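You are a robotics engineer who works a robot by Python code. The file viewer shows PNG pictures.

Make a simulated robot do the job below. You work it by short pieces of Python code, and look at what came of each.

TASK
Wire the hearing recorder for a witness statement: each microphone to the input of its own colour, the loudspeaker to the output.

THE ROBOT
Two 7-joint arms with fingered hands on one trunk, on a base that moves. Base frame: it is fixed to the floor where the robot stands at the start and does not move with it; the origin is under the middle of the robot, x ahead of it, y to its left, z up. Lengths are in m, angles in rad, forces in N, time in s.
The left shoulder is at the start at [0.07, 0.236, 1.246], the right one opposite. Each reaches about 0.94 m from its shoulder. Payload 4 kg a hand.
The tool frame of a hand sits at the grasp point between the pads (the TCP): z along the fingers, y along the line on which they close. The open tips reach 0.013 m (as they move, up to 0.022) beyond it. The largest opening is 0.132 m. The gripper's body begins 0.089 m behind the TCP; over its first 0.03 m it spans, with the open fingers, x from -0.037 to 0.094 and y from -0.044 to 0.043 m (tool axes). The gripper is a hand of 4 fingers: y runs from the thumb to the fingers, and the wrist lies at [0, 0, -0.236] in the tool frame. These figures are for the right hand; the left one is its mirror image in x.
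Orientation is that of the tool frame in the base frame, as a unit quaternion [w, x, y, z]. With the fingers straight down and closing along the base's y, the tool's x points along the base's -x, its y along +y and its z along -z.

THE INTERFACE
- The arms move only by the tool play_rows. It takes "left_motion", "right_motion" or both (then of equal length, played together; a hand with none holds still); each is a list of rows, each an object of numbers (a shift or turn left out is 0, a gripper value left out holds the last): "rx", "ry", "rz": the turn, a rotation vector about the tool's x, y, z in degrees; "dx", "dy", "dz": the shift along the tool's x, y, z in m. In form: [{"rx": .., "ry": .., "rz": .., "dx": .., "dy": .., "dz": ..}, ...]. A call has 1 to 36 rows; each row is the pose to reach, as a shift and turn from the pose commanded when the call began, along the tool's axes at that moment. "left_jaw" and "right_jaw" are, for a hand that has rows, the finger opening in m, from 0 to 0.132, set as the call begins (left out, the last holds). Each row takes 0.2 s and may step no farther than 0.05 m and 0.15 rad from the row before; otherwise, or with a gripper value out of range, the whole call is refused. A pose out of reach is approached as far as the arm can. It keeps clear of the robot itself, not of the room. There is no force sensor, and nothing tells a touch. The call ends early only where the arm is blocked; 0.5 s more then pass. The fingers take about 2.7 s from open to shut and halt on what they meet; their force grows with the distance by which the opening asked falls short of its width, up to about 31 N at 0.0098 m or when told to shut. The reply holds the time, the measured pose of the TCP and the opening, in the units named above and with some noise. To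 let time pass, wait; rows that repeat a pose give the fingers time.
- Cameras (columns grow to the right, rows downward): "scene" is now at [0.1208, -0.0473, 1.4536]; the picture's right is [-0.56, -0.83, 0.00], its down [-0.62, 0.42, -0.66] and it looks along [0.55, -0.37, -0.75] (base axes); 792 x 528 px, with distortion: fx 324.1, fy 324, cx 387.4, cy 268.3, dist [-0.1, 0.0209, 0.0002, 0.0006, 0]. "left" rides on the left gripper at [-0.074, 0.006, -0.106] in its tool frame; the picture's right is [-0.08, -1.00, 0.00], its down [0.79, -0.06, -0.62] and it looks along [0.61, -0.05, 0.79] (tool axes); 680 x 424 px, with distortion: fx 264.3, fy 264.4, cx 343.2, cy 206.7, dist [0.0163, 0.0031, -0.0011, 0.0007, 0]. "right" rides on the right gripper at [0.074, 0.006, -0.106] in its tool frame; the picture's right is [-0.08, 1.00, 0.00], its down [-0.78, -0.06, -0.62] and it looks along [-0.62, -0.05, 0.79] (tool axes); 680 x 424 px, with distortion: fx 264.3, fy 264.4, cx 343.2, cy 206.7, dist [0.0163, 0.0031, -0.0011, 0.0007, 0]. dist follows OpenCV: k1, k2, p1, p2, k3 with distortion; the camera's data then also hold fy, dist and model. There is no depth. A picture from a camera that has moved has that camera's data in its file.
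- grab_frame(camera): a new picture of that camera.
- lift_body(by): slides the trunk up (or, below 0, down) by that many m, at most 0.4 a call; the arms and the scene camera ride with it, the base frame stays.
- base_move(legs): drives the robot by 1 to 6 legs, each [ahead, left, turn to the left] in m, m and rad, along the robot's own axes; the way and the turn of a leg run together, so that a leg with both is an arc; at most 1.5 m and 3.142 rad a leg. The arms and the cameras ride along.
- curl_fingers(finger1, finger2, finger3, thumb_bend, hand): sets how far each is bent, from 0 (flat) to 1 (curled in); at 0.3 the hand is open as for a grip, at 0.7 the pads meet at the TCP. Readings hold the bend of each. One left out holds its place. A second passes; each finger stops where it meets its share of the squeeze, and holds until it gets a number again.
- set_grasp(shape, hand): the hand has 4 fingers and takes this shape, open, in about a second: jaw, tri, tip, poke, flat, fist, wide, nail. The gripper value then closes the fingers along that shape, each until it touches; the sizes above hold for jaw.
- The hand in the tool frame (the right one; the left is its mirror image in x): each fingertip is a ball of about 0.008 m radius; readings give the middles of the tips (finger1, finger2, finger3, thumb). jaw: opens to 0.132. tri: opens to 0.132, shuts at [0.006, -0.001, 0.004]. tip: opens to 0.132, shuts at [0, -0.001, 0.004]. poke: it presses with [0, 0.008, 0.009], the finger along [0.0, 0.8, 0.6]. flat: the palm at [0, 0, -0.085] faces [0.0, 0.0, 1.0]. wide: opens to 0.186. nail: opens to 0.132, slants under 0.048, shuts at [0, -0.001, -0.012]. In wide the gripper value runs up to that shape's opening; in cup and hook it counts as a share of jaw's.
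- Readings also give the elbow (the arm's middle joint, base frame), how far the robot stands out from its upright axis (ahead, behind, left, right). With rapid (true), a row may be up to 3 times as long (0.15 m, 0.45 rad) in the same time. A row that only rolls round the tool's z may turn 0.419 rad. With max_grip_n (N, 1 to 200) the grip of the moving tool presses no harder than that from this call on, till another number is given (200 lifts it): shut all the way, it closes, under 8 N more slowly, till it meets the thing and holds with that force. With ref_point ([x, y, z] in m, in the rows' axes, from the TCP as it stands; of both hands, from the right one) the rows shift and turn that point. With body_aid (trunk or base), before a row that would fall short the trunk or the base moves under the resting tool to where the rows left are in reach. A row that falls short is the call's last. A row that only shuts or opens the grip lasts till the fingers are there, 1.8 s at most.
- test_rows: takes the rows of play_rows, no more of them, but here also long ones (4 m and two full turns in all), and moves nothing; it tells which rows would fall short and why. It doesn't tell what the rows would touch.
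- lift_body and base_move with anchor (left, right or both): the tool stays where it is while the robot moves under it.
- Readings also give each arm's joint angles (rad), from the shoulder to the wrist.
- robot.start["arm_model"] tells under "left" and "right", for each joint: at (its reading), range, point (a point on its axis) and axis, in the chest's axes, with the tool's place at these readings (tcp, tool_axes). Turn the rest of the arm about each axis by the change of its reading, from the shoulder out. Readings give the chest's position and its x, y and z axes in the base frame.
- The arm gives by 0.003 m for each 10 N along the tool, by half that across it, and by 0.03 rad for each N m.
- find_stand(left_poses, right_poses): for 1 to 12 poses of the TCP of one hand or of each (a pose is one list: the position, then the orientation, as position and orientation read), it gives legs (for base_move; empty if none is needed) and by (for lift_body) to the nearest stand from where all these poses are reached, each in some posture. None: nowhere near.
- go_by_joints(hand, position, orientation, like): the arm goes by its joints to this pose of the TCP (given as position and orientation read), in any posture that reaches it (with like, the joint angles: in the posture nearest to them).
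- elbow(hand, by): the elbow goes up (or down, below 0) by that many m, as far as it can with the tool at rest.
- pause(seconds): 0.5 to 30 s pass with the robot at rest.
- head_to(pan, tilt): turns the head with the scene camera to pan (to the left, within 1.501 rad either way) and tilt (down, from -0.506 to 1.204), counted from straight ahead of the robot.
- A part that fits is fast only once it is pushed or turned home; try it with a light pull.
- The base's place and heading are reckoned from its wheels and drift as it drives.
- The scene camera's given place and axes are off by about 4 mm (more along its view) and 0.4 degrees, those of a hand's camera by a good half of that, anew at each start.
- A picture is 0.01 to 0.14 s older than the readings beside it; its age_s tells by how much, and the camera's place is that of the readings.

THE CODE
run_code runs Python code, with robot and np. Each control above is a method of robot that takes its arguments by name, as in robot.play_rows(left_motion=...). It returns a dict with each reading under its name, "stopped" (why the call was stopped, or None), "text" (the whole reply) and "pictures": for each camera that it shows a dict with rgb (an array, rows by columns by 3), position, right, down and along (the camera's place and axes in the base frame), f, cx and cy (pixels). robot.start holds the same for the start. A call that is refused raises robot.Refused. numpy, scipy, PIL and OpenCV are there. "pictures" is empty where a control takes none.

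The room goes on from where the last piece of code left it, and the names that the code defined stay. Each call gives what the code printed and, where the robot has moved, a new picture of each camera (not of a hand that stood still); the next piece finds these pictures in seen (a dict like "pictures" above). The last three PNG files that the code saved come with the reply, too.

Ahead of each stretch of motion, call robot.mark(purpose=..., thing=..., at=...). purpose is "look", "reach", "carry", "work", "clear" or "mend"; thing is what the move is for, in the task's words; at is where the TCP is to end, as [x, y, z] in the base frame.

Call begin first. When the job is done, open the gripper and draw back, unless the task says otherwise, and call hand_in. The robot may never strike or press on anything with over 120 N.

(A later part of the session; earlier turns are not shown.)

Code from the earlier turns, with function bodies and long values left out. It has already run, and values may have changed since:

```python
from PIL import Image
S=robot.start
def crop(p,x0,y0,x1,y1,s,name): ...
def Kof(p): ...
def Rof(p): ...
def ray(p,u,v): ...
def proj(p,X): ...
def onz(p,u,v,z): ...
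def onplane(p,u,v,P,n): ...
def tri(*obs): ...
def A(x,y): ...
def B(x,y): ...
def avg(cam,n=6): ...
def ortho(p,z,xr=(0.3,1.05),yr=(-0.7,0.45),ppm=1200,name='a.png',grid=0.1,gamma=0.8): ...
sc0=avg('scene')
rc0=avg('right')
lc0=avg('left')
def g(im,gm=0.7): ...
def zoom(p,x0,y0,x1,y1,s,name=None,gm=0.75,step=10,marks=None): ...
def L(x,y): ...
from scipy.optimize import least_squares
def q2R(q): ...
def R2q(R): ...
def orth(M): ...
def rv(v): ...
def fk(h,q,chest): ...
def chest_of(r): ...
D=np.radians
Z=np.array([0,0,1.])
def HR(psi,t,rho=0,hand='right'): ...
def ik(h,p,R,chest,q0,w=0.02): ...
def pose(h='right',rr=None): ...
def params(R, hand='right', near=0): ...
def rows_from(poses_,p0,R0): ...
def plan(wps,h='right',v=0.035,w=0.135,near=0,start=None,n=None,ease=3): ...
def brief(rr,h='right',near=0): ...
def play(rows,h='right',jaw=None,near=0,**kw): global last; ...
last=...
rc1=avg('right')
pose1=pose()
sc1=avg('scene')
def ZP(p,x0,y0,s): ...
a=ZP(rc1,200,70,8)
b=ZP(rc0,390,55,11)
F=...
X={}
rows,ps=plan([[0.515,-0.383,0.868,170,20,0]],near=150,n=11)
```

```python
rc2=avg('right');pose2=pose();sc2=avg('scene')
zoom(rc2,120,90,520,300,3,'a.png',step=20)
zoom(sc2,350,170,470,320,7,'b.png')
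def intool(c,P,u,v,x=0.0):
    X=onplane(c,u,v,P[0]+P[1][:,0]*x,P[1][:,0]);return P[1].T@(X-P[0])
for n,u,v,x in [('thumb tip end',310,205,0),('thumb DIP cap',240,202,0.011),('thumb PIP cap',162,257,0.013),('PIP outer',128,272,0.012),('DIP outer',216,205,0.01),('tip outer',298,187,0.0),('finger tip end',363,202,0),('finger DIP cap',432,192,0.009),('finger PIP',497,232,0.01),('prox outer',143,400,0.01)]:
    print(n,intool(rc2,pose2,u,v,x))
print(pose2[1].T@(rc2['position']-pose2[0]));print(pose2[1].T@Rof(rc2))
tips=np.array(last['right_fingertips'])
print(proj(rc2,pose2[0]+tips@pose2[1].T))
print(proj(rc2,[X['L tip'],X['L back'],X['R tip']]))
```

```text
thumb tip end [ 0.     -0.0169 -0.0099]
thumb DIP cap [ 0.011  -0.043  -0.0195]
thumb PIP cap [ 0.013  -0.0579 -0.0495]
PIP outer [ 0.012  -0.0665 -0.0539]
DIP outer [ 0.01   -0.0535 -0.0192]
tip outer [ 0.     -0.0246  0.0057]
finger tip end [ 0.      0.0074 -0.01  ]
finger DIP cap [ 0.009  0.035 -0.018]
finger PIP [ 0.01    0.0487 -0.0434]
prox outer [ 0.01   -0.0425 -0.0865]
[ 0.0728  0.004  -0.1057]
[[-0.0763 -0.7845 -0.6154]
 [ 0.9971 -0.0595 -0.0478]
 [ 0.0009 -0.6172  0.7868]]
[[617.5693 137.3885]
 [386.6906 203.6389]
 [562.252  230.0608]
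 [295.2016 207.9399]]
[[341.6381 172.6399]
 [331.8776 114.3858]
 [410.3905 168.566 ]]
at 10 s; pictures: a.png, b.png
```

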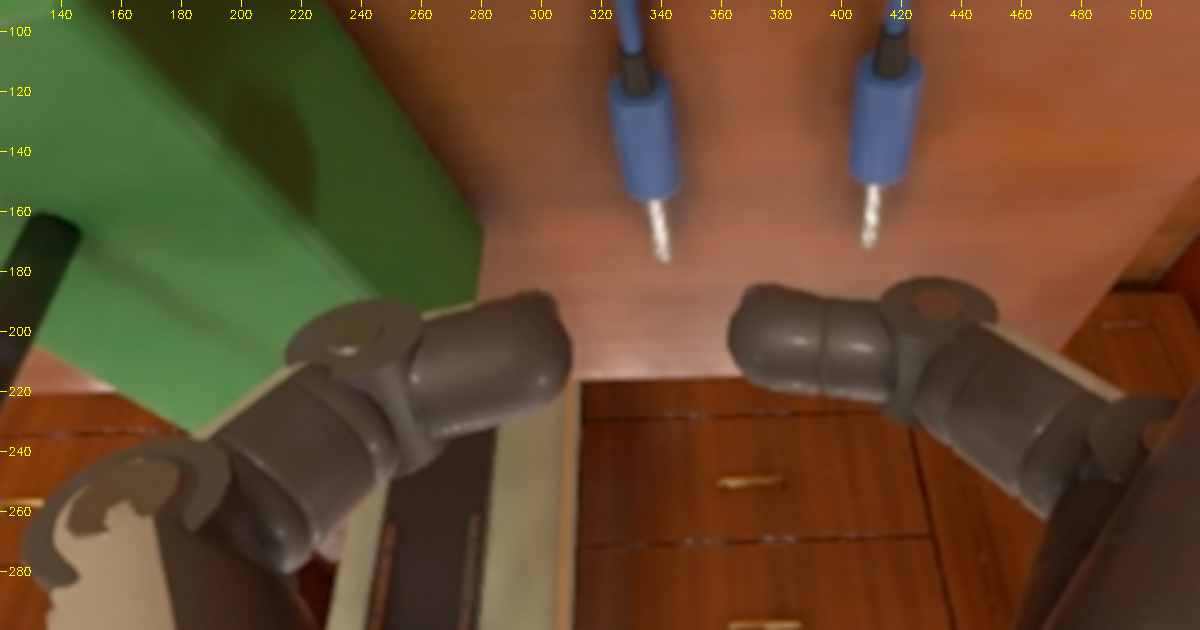

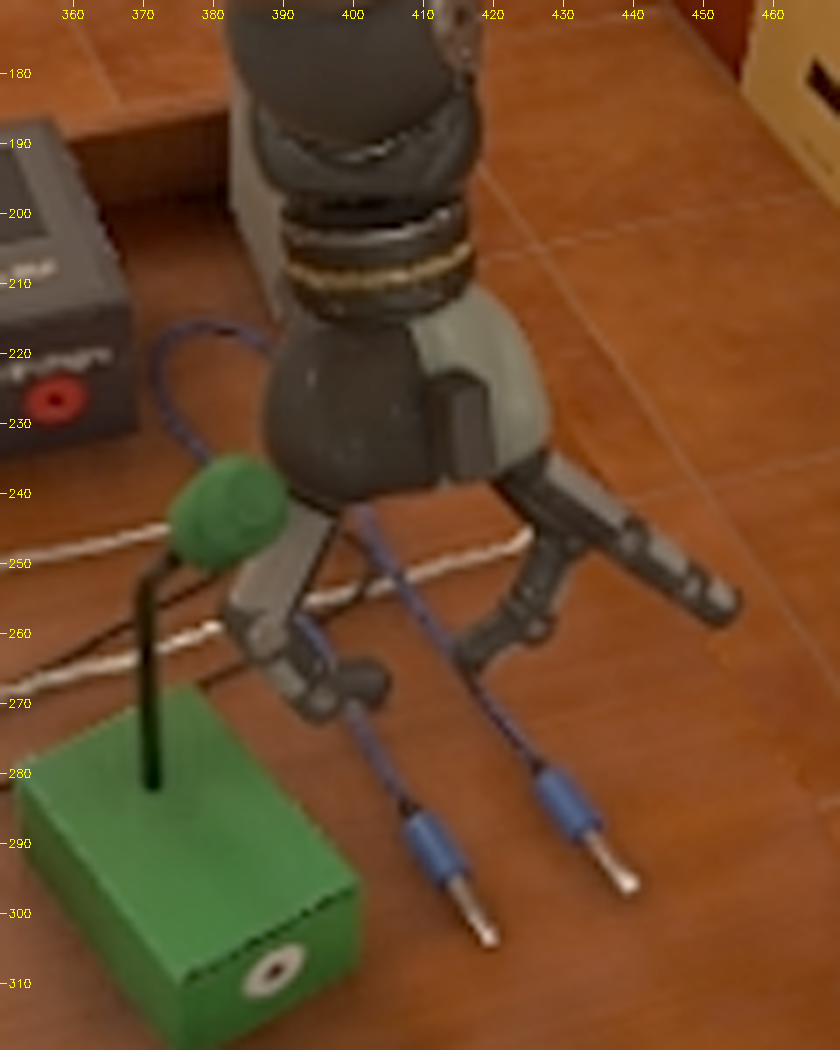

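```python
robot.mark(purpose='mend',thing='plug of the blue lead',at=[0.518,-0.398,0.885])
rows,ps=plan([[0.518,-0.398,0.885,170,22,0]],near=170,n=3)
play(rows,near=170)
last=robot.set_grasp(shape='tip',hand='right');brief(last,near=170)
robot.mark(purpose='reach',thing='plug of the blue lead',at=[0.499,-0.375,0.812])
rows,ps=plan([[0.518,-0.394,0.878,170,22,0],[0.514,-0.382,0.862,170,22,0]],near=170,n=11)
play(rows,jaw=0.024,near=170)
rc3=avg('right');pose3=pose()
zoom(rc3,120,90,520,300,3,'a.png',step=20)
```

```text
t 11.0 stopped None right [ 0.5193 -0.3974  0.8854] [170.1  22.2  -0.2] w 0.024 q [1.84, 0.625, -2.426, 1.178, -1.34, 0.696, -2.569] elbow [0.3599, -0.4235, 1.2996] chest [0.0053, -0.0021, 1.2432]
  tips [[0.0229, 0.1012, -0.0114], [0.0002, 0.0201, -0.0115], [-0.0234, 0.101, -0.0113], [0.0003, -0.0234, -0.0118]] [0.02, 0.68, 0.02, 0.51]
  > right joints allow a turn about the tool's z of: [5.585, -0.349]
t 11.9 stopped None right [ 0.5194 -0.3974  0.8852] [170.2  22.2  -0.1] w 0.1302 q [1.84, 0.623, -2.428, 1.178, -1.34, 0.696, -2.569] elbow [0.3599, -0.4235, 1.2996] chest [0.0055, -0.0019, 1.2432]
  tips [[0.0229, 0.1012, -0.0114], [-0.0001, 0.0728, 0.0052], [-0.0234, 0.101, -0.0113], [-0.0002, -0.0741, 0.0049]] [0.02, 0.31, 0.02, 0.32]
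t 14.5 stopped None right [ 0.5141 -0.3828  0.8614] [170.2  22.2  -0.1] w 0.0252 q [1.796, 0.632, -2.389, 1.222, -1.3, 0.649, -2.499] elbow [0.3582, -0.4223, 1.2899] chest [0.0055, -0.0018, 1.2432]
  tips [[0.0234, 0.1008, -0.01], [0.0, 0.0188, 0.0051], [-0.0225, 0.1008, -0.01], [-0.0005, -0.0234, 0.0043]] [0.03, 0.63, 0.03, 0.62]
  > right joints allow a turn about the tool's z of: [5.585, -0.524]
at 14 s; pictures: scene, right, a.png
```

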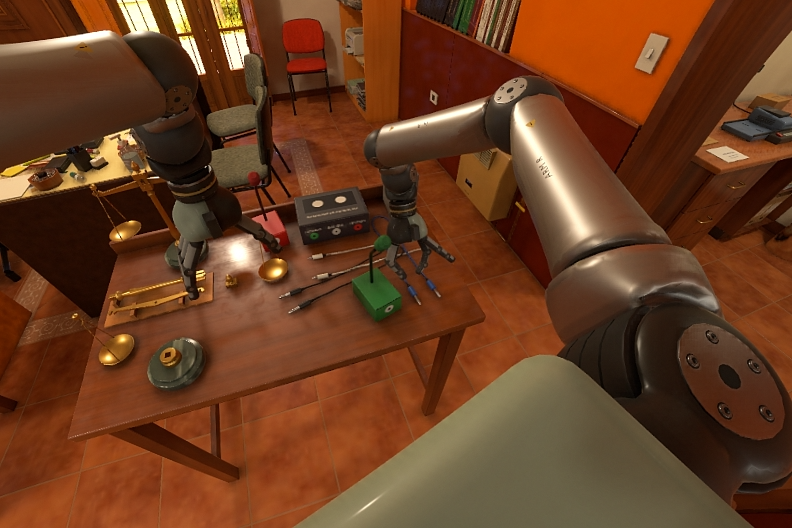

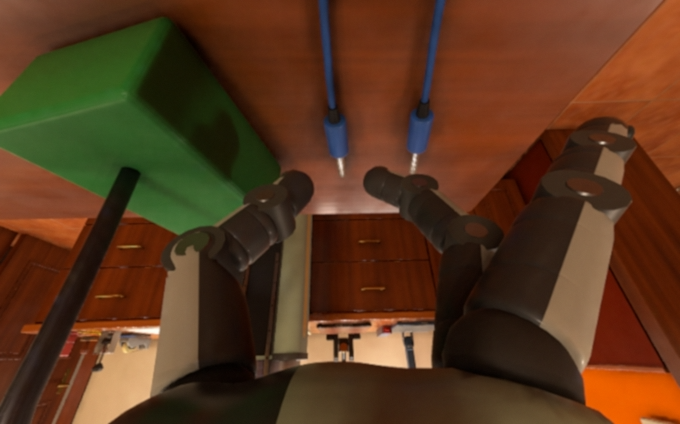

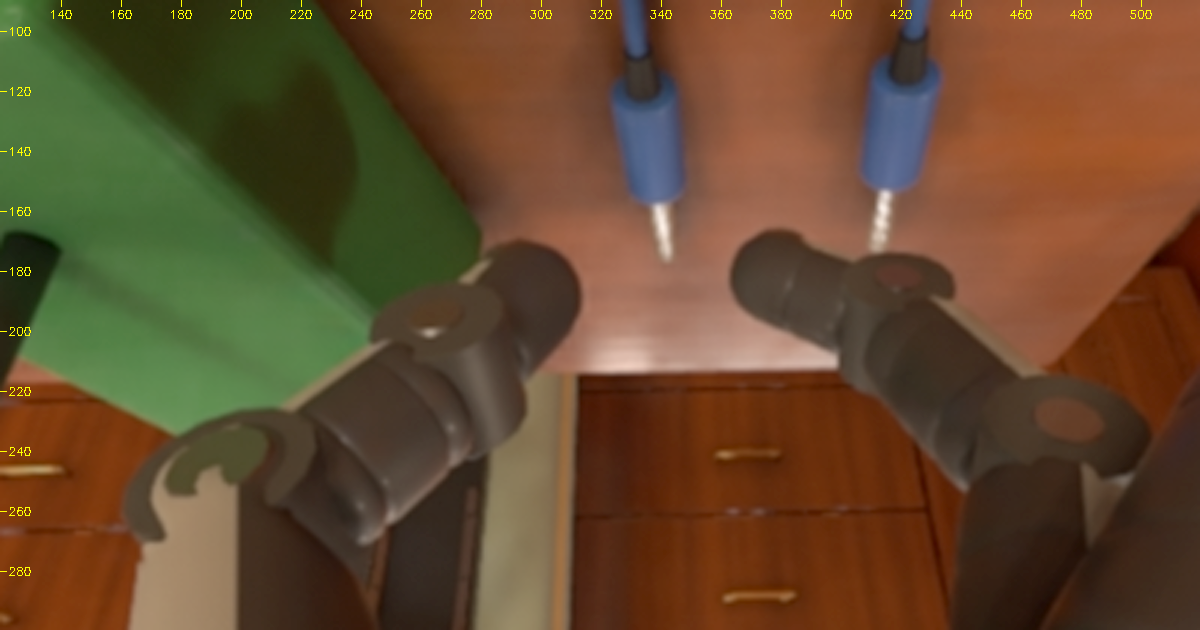

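```python
for n,u,v,x in [('PIP cap',192,242,0.013),('PIP outer',161,257,0.012),('DIP outer',243,201,0.01),('thumb c',294,188.7,0),('finger c',379.3,182.7,0),('f PIP',476,229,0.01),('f DIP',419,182,0.009)]:
    print(n,intool(rc3,pose3,u,v,x))
print(pose3[1].T@(rc3['position']-pose3[0]));print(pose3[1].T@Rof(rc3))
tips=np.array(last['right_fingertips'])
print(proj(rc3,pose3[0]+tips@pose3[1].T))
zoom(rc2,300,90,450,190,8,'a.png');zoom(rc3,300,90,450,190,8,'b.png')
```

```text
PIP cap [ 0.013  -0.0501 -0.0432]
PIP outer [ 0.012  -0.0583 -0.0482]
DIP outer [ 0.01   -0.0418 -0.0175]
thumb c [-0.     -0.0257  0.0044]
finger c [-0.      0.0167  0.0048]
f PIP [ 0.01    0.043  -0.0414]
f DIP [ 0.009   0.0317 -0.0104]
[ 0.0721  0.0045 -0.105 ]
[[-0.0773 -0.7851 -0.6146]
 [ 0.997  -0.0605 -0.0481]
 [ 0.0005 -0.6165  0.7874]]
[[612.9574 135.7875]
 [383.5358 182.1039]
 [558.9934 227.1857]
 [298.792  189.3268]]
at 14 s; pictures: a.png, b.png
```

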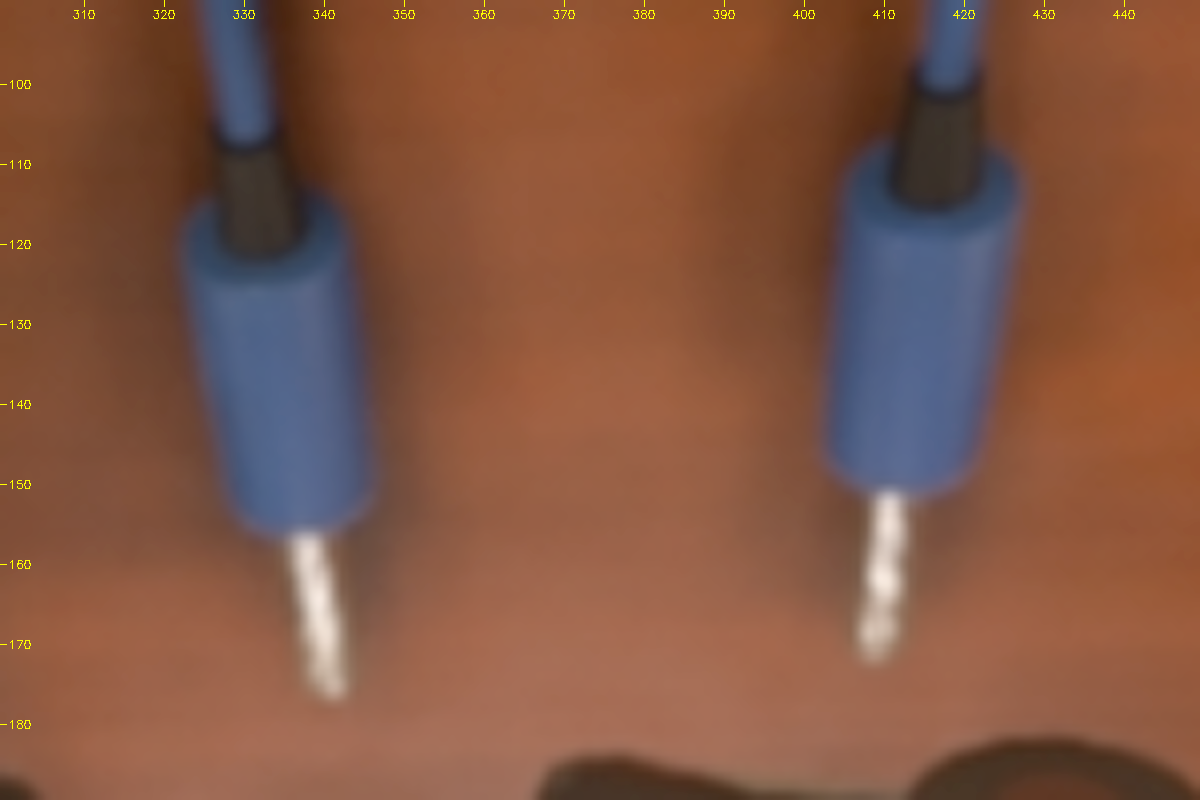

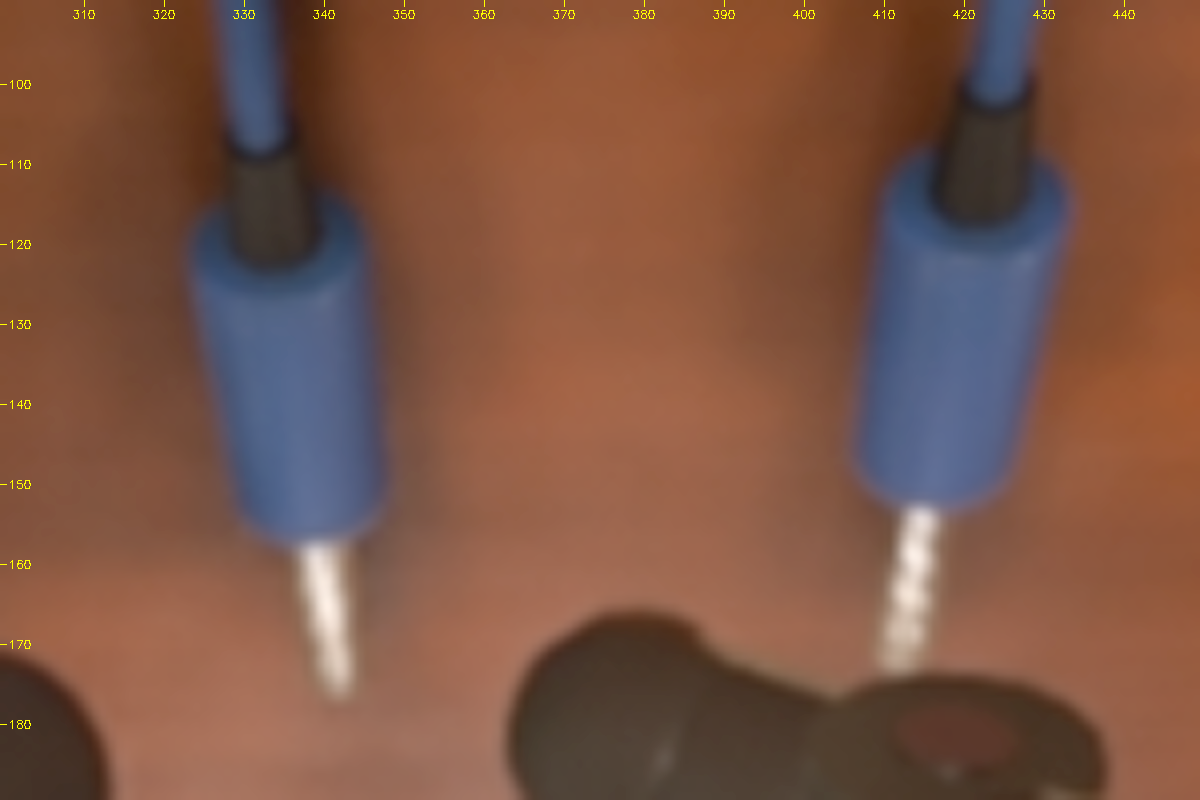

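```python
MP=np.array([0.0728,0.0050,-0.1054]);MR=orth(np.array([[-0.077,-0.7848,-0.615],[0.997,-0.0603,-0.0479],[0.0006,-0.6168,0.7871]]))
def mod(p,c):
    R=Rof(p);q={k:p[k] for k in p}
    q['position']=p['position']+R@c[:3];R2=R@rv(c[3:]);q['right'],q['down'],q['along']=R2.T;return q
toolcam=dict(rc0,position=MP,right=MR[:,0],down=MR[:,1],along=MR[:,2])
a2=ZP(rc2,300,90,8);a3=ZP(rc3,300,90,8)
OBS={'Ltip':[a(554,710),b(809,226),a2(326,680),a3(338,678)],'Lback':[a(266,380),b(643,715),a2(263,237),a3(277,241)],'Lrel':[a(212,314),b(608,795),a2(244,138),a3(259,143)],
'Rtip':[a(903,578),b(322,171),a2(876,645)],'Rback':[a(640,208),b(222,672),a2(933,184),a3(978,198)],'Rrel':[a(586,140),b(203,755),a2(948,82),a3(998,92)],
'micBR top':[(rc1,96.5,119),(rc2,140.5,86),(rc3,127,95)],'micBL top':[(rc1,62,157.5),(rc2,0,131)][:1]*0,
'corner':[(rc1,402.5,172.5)]*0}
OBS={k:v for k,v in OBS.items() if len(v)>1 and k!='micBR top'}
FT=[([-0.0002,-0.0234,0.0043],294,188.7),([0,0.0188,0.0050],379.3,182.7)]
def BA(OBS,FT,verbose=True):
    views=[];
    for v in OBS.values():
        for o in v:
            if not any(o[0] is w for w in views): views.append(o[0])
    names=list(OBS);X0=np.array([tri(*OBS[k])[0] for k in names]);nv=len(views)
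    def f(x):
        c=x[:6];e=x[6:6+6*nv].reshape(nv,6);P=x[6+6*nv:].reshape(-1,3)
        cams=[mod(w,c+e[i]) for i,w in enumerate(views)]
        r=[c[:3]/0.002,c[3:]/D(0.22),(e[:,:3]/0.0004).ravel(),(e[:,3:]/D(0.08)).ravel()]
        for j,k in enumerate(names):
            for o in OBS[k]:
                i=[n for n,w in enumerate(views) if w is o[0]][0]
                r.append((proj(cams[i],P[j])-o[1:])/0.6)
        tc=mod(toolcam,c)
        for P_,u,v in FT: r.append((proj(tc,P_)-[u,v])/1.3)
        return np.concatenate(r)
    s=least_squares(f,np.r_[np.zeros(6+6*nv),X0.ravel()],x_scale=0.001)
    cov=np.linalg.inv(s.jac.T@s.jac);sd=np.sqrt(np.diag(cov))
    c=s.x[:6];P=s.x[6+6*nv:].reshape(-1,3)
    if verbose:
        print('mount',c[:3]*1000,np.degrees(c[3:]),'sd',sd[:3]*1000,'cost',s.cost,len(s.fun)-len(s.x))
        for j,k in enumerate(names): print(k,P[j],sd[6+6*nv+3*j:][:3]*1000)
    return c,dict(zip(names,P))
CC,PX=BA(OBS,FT)
print(mod(toolcam,CC)['position'])
for c_ in (rc1,): print('mic bottom',tri((mod(rc1,CC),229.5,163),(mod(rc0,CC),*B(620,138)[1:]),(mod(rc3,CC),281,167)))
print('mic rear top right',tri((mod(rc1,CC),96.5,119),(mod(rc2,CC),140.5,86),(mod(rc3,CC),127,95)))
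print('mic front top right',tri((mod(rc0,CC),*B(680,175)[1:]),L(725,686)))
```

```text
mount [1.5614 0.0176 0.8026] [-0.0659  0.0023 -0.1188] sd [0.6287 0.5944 1.1774] cost 6.3008486766760194 32
Ltip [ 0.4525 -0.3676  0.8058] [0.8119 0.5562 1.1079]
Lback [ 0.5071 -0.3767  0.8057] [0.7599 0.5627 1.1284]
Lrel [ 0.5164 -0.3782  0.8059] [0.7516 0.5697 1.1392]
Rtip [ 0.4423 -0.4219  0.8063] [0.7382 0.5043 1.1508]
Rback [ 0.4973 -0.4286  0.8055] [0.6739 0.4505 1.0665]
Rrel [ 0.5068 -0.4298  0.806 ] [0.6657 0.4576 1.0631]
[ 0.0722  0.0065 -0.1048]
mic bottom (array([ 0.47  , -0.3226,  0.8016]), [0.0011, 0.0012, 0.0016])
mic rear top right (array([ 0.5761, -0.3241,  0.8525]), [0.0004, 0.0001, 0.0004])
mic front top right (array([ 0.4709, -0.3242,  0.8545]), [0.0018, 0.0018])
at 14 s; pictures: none, as the robot has not moved
```

```python
def cpose(c):
    R=Rof(c)@MR.T; return c['position']-R@MP,R
def snap(n=4):
    c=avg('right',n); c['tool']=cpose(c); return c
def cur(): return cpose(robot.grab_frame(camera='right')['pictures']['right'])
PIN=np.array([0,-0.002,0.0048])
def at(pinch,psi,t,rho,off=PIN):
    R=HR(psi,t,rho);return list(np.array(pinch)-R@off)+[psi,t,rho]
def dvec(psi): return np.array([np.cos(D(psi)),np.sin(D(psi)),0])
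def lvec(psi): return np.cross(Z,dvec(psi))
psi=170.5
P=PX['Lback']+0.011*dvec(psi)+0.002*lvec(psi);P[2]=0.8078
w=[at(P+[0.004,-0.001,0.022],psi,18,-2),at(P,psi,18,-2)]
rows,ps=plan(w,near=170,v=0.012,start=cur());print(len(rows),w[-1])
play(rows,near=170)
c=snap();print(c['tool'][0],params(c['tool'][1],near=170));rc4=c
zoom(c,120,60,520,300,3,'a.png',step=20)
```

```text
8 [np.float64(0.49706623856712434), np.float64(-0.37927768173973), np.float64(0.8122924913667331), 170.5, 18, -2]
t 16.3 stopped None right [ 0.4978 -0.3787  0.8156] [170.   17.8  -2.3] w 0.0242 q [1.719, 0.757, -2.297, 1.353, -1.189, 0.471, -2.423] elbow [0.3392, -0.4566, 1.2624] chest [0.0042, -0.0016, 1.2428]
  tips [[0.0229, 0.1023, -0.0121], [-0.0005, 0.0202, 0.0051], [-0.0228, 0.1018, -0.012], [-0.0002, -0.0216, 0.0042]] [0.01, 0.63, 0.01, 0.63]
  > right joints allow a turn about the tool's z of: [5.585, -0.698]
[ 0.497  -0.3816  0.8157] [170.163   17.682   -2.1893]
at 16 s; pictures: scene, right, a.png
```

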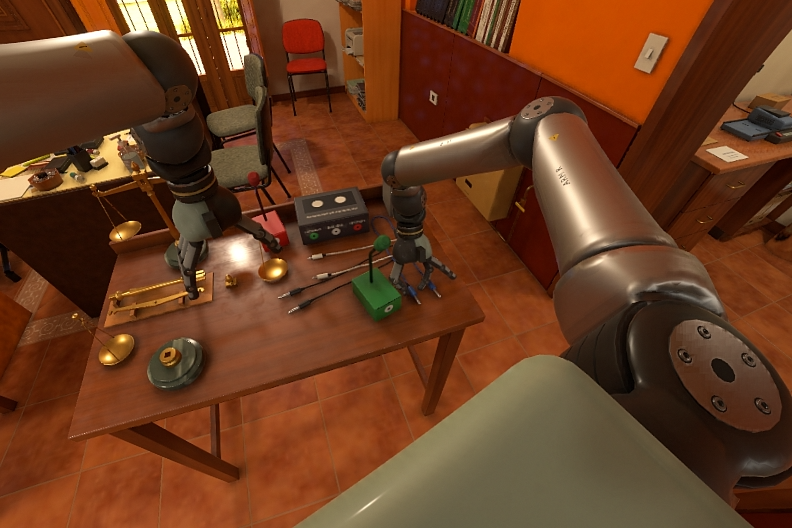

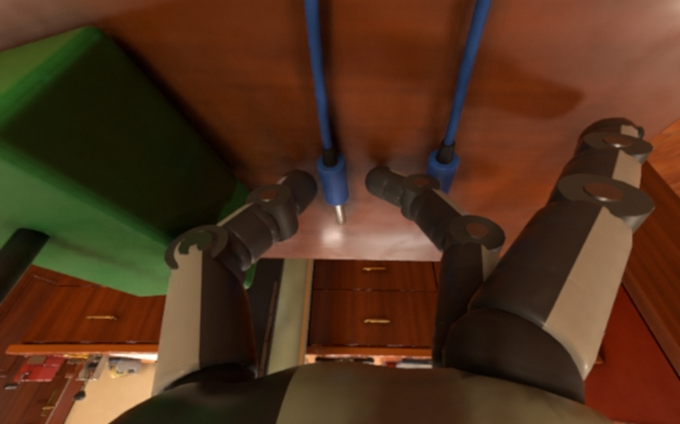

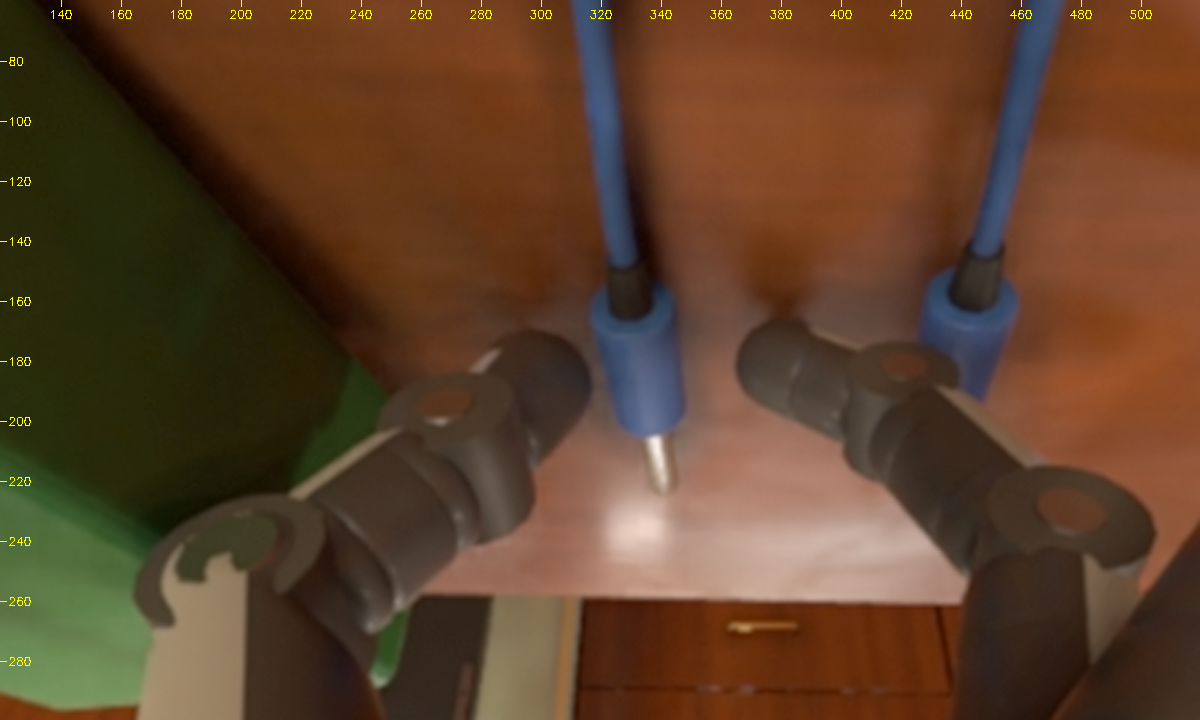

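```python
zoom(rc4,270,120,470,240,6,'a.png')
sc4=avg('scene');lc4=avg('left')
im1=zoom(sc0,345,240,455,330,6);im2=zoom(sc4,345,240,455,330,6)
Image.fromarray(np.hstack([im1,im2])).save('b.png')
im1=zoom(lc0,480,50,680,230,3);im2=zoom(lc4,480,50,680,230,3)
Image.fromarray(np.hstack([im1,im2])).save('c.png')
print(proj(mod(rc4,CC),[PX[k] for k in ('Ltip','Lback','Lrel','Rback','Rrel')]))
print(lc4['position'],lc0['position'],sc4['position'])
```

```text
[[337.8192 222.2361]
 [326.634  162.3574]
 [323.651  147.9035]
 [440.1478 158.8294]
 [444.4424 143.907 ]]
[ 0.6322 -0.0217  1.1664] [ 0.6332 -0.0226  1.1649] [ 0.1204 -0.0467  1.4515]
at 16 s; pictures: a.png, b.png, c.png
```

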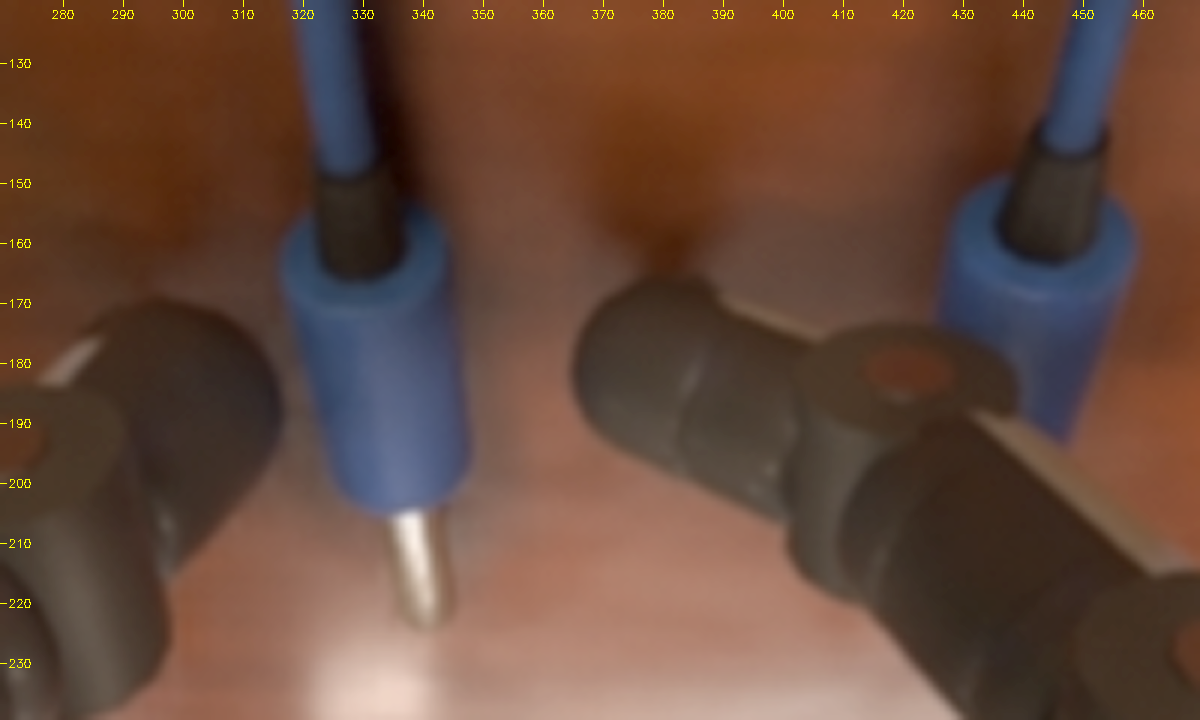

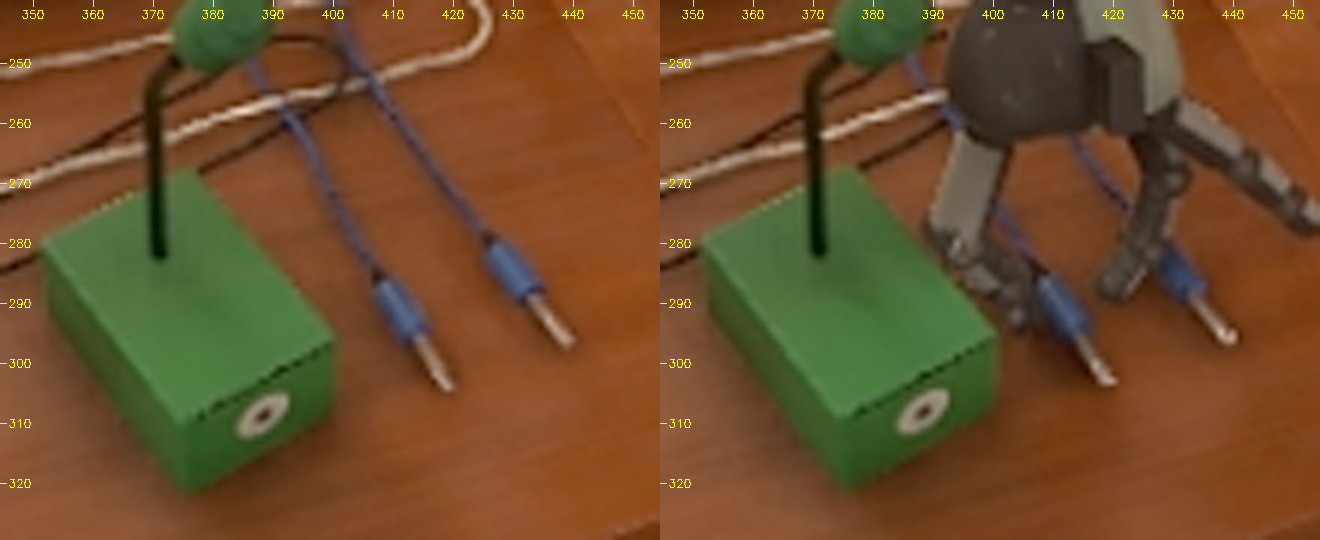

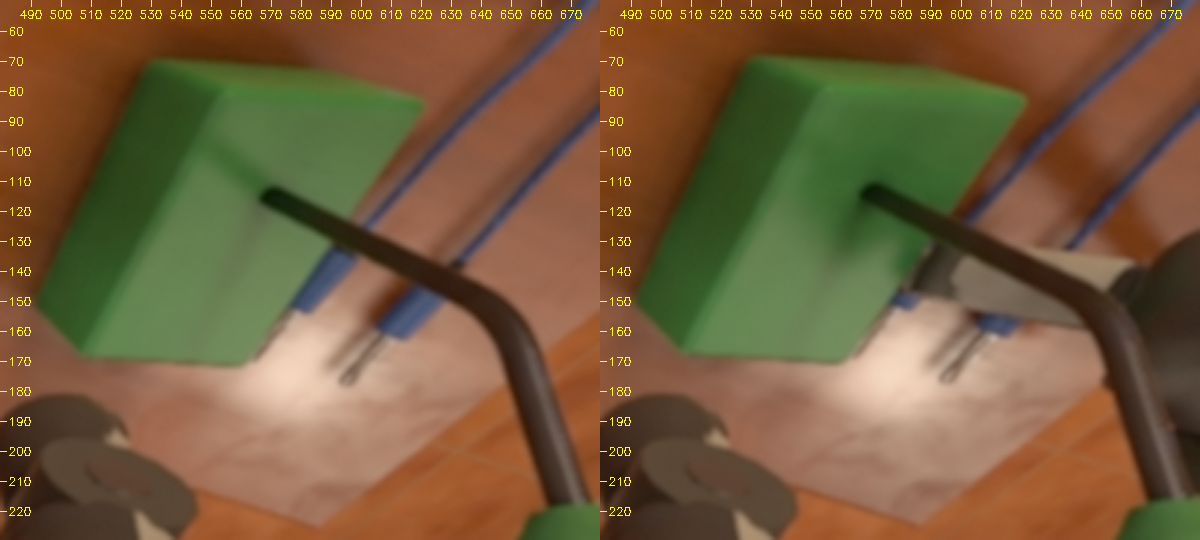

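```python
play([dict(dx=0.0)],jaw=0.0,near=170,max_grip_n=30)
c=snap();print(c['tool'][0],params(c['tool'][1],near=170));rc5=c
zoom(c,270,120,430,240,7,'a.png')
```

```text
t 17.4 stopped None right [ 0.4977 -0.3795  0.8158] [170.2  17.8  -1.8] w 0.0073 q [1.721, 0.752, -2.299, 1.351, -1.192, 0.469, -2.421] elbow [0.3402, -0.4546, 1.2647] chest [0.0043, -0.0014, 1.2426]
  tips [[0.0229, 0.1023, -0.0121], [0.0003, 0.0145, 0.0058], [-0.0228, 0.1018, -0.012], [-0.0006, -0.0112, 0.0037]] [0.01, 0.65, 0.01, 0.7]
  > right joints allow a turn about the tool's z of: [5.585, -0.698]
[ 0.4982 -0.3791  0.8162] [170.2342  17.7779  -1.7817]
at 17 s; pictures: scene, right, a.png
```

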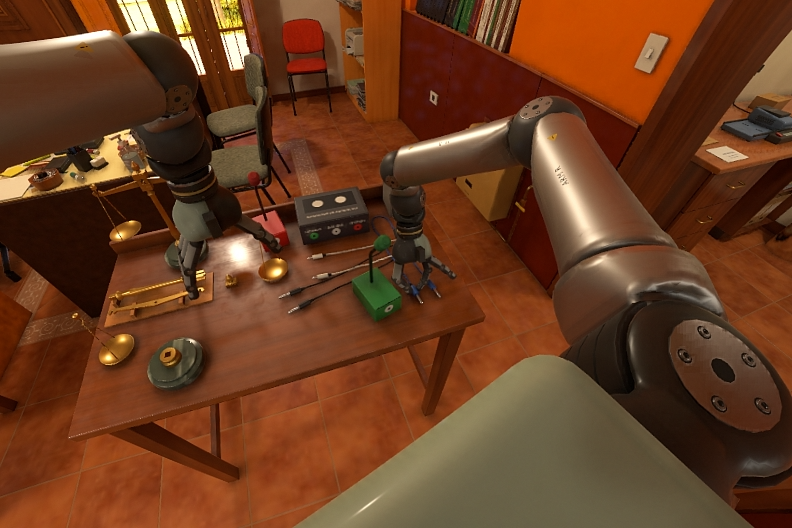

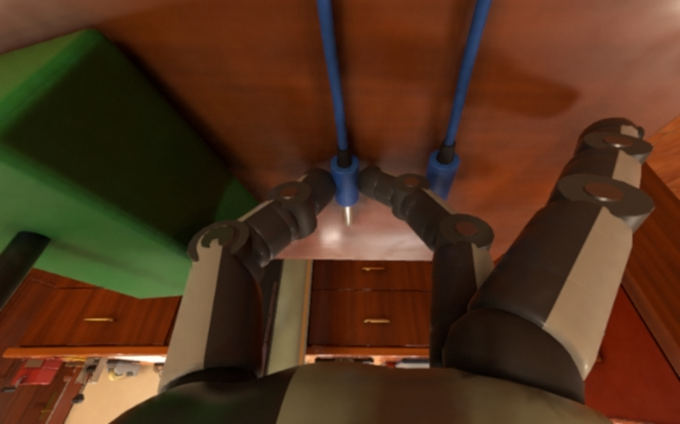

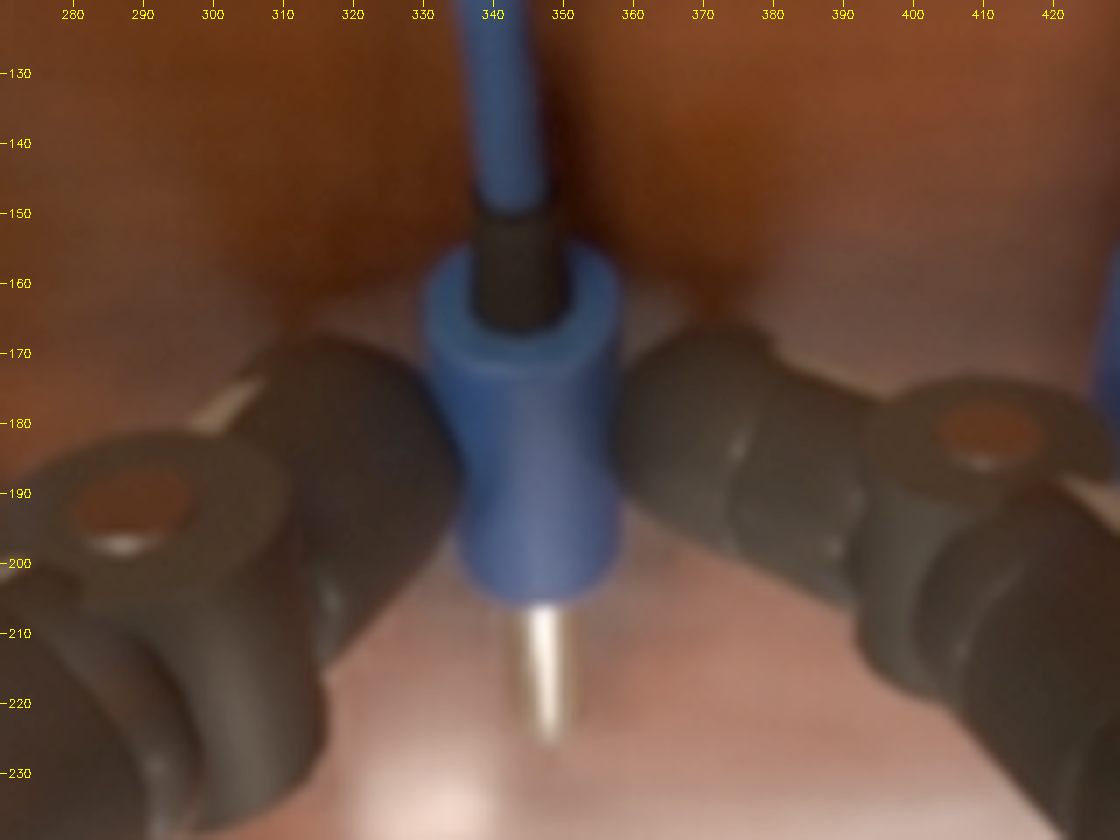

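```python
robot.mark(purpose='carry',thing='plug of the blue lead to the green microphone',at=[0.41,-0.288,0.835])
p0,R0=pose()
rows,ps=plan([[p0[0]-0.003,p0[1]-0.003,p0[2]+0.012,170,18,0],[p0[0]-0.018,p0[1]-0.004,p0[2]+0.032,166,18,2]],near=170,v=0.01)
play(rows,near=170)
c=snap();print(c['tool'][0],params(c['tool'][1],near=170));rc6=c
zoom(c,270,120,430,240,7,'a.png')
```

```text
t 19.3 stopped None right [ 0.479  -0.3848  0.8454] [166.3  18.1   1.6] w 0.0 q [1.798, 0.81, -2.285, 1.47, -1.272, 0.426, -2.313] elbow [0.3257, -0.4716, 1.2804] chest [0.0041, -0.0016, 1.2434]
  tips [[0.023, 0.1013, -0.0104], [0.0002, 0.0072, 0.0054], [-0.0229, 0.1011, -0.0109], [-0.0004, -0.006, 0.0032]] [0.02, 0.71, 0.02, 0.7]
  > right joints allow a turn about the tool's z of: [5.411, -0.698]
[ 0.4799 -0.3847  0.8461] [166.3271  17.9891   1.7353]
at 19 s; pictures: scene, right, a.png
```

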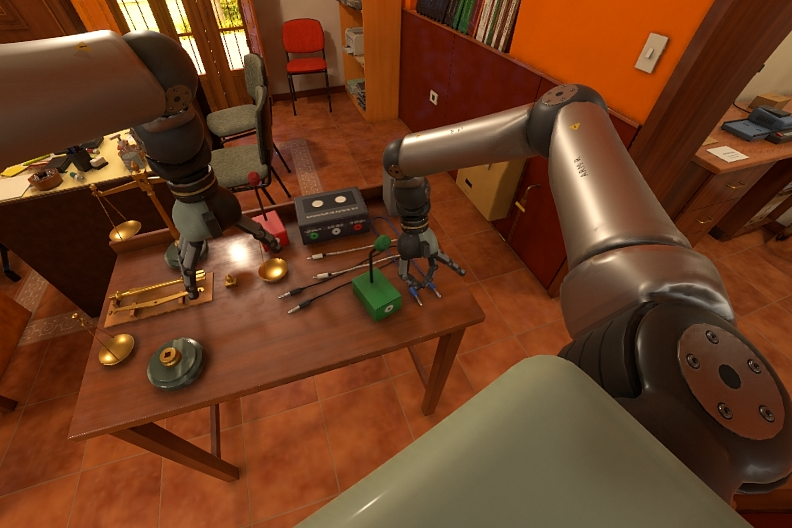

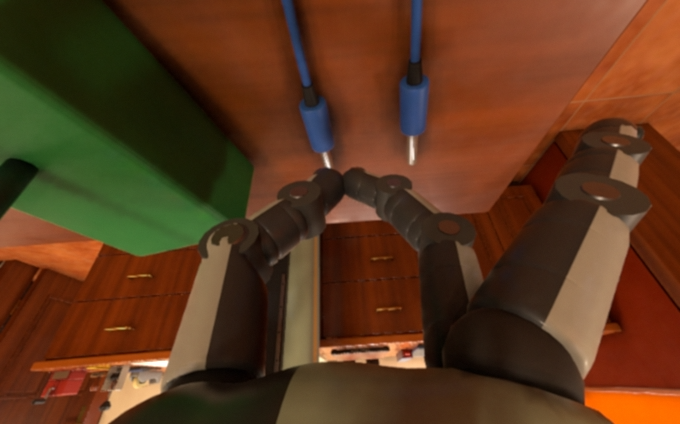

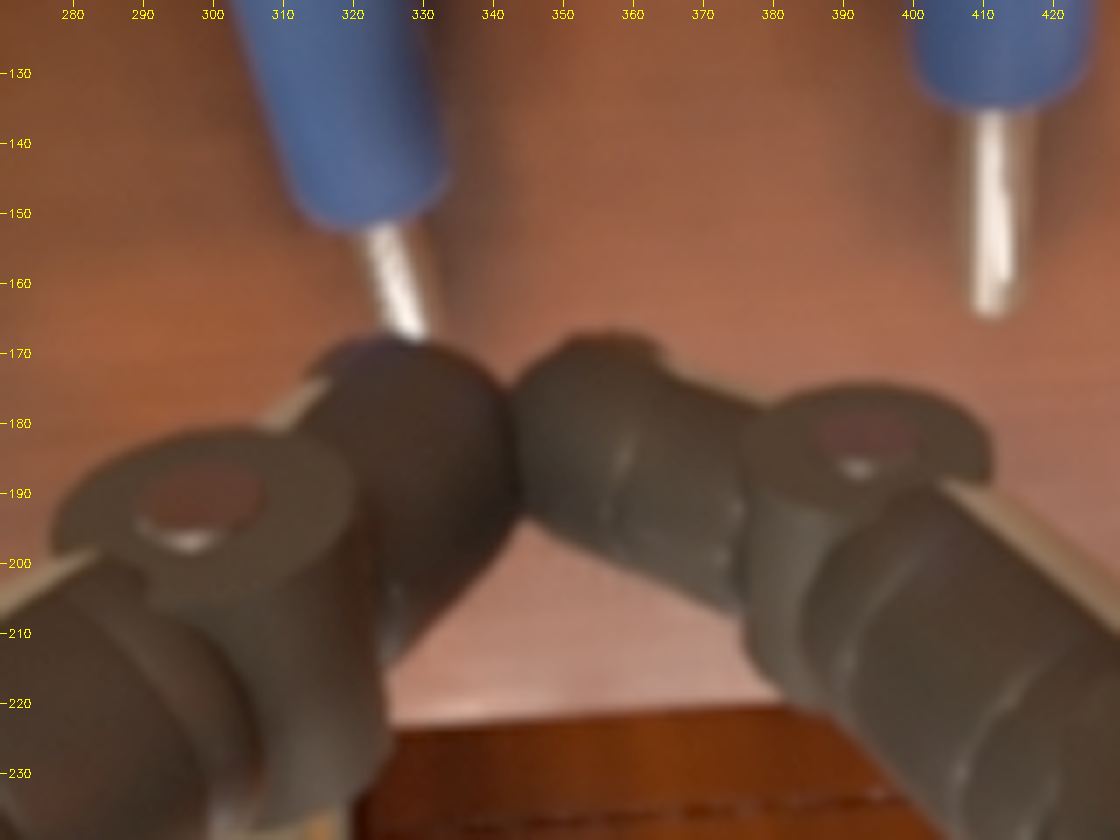

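```python
ims=[zoom(rc2,230,170,330,240,7,gm=0.5),zoom(rc2,350,165,450,235,7,gm=0.5)]
ims2=[zoom(rc3,230,155,330,225,7,gm=0.5),zoom(rc3,350,150,450,220,7,gm=0.5)]
Image.fromarray(np.vstack([np.hstack(ims),np.hstack(ims2)])).save('a.png')
ims=[zoom(rc1,140,165,240,235,7,gm=0.5),zoom(rc1,455,145,555,215,7,gm=0.5)]
ims2=[zoom(rc3,560,105,660,175,7,gm=0.5),zoom(lc0,100,95,200,165,7,gm=0.5)]
Image.fromarray(np.vstack([np.hstack(ims),np.hstack(ims2)])).save('b.png')
ims=[zoom(sc0,440,185,490,235,14,gm=0.6),zoom(sc0,240,210,290,260,14,gm=0.6)]
Image.fromarray(np.hstack(ims)).save('c.png')
```

```text
at 19 s; pictures: a.png, b.png, c.png
```

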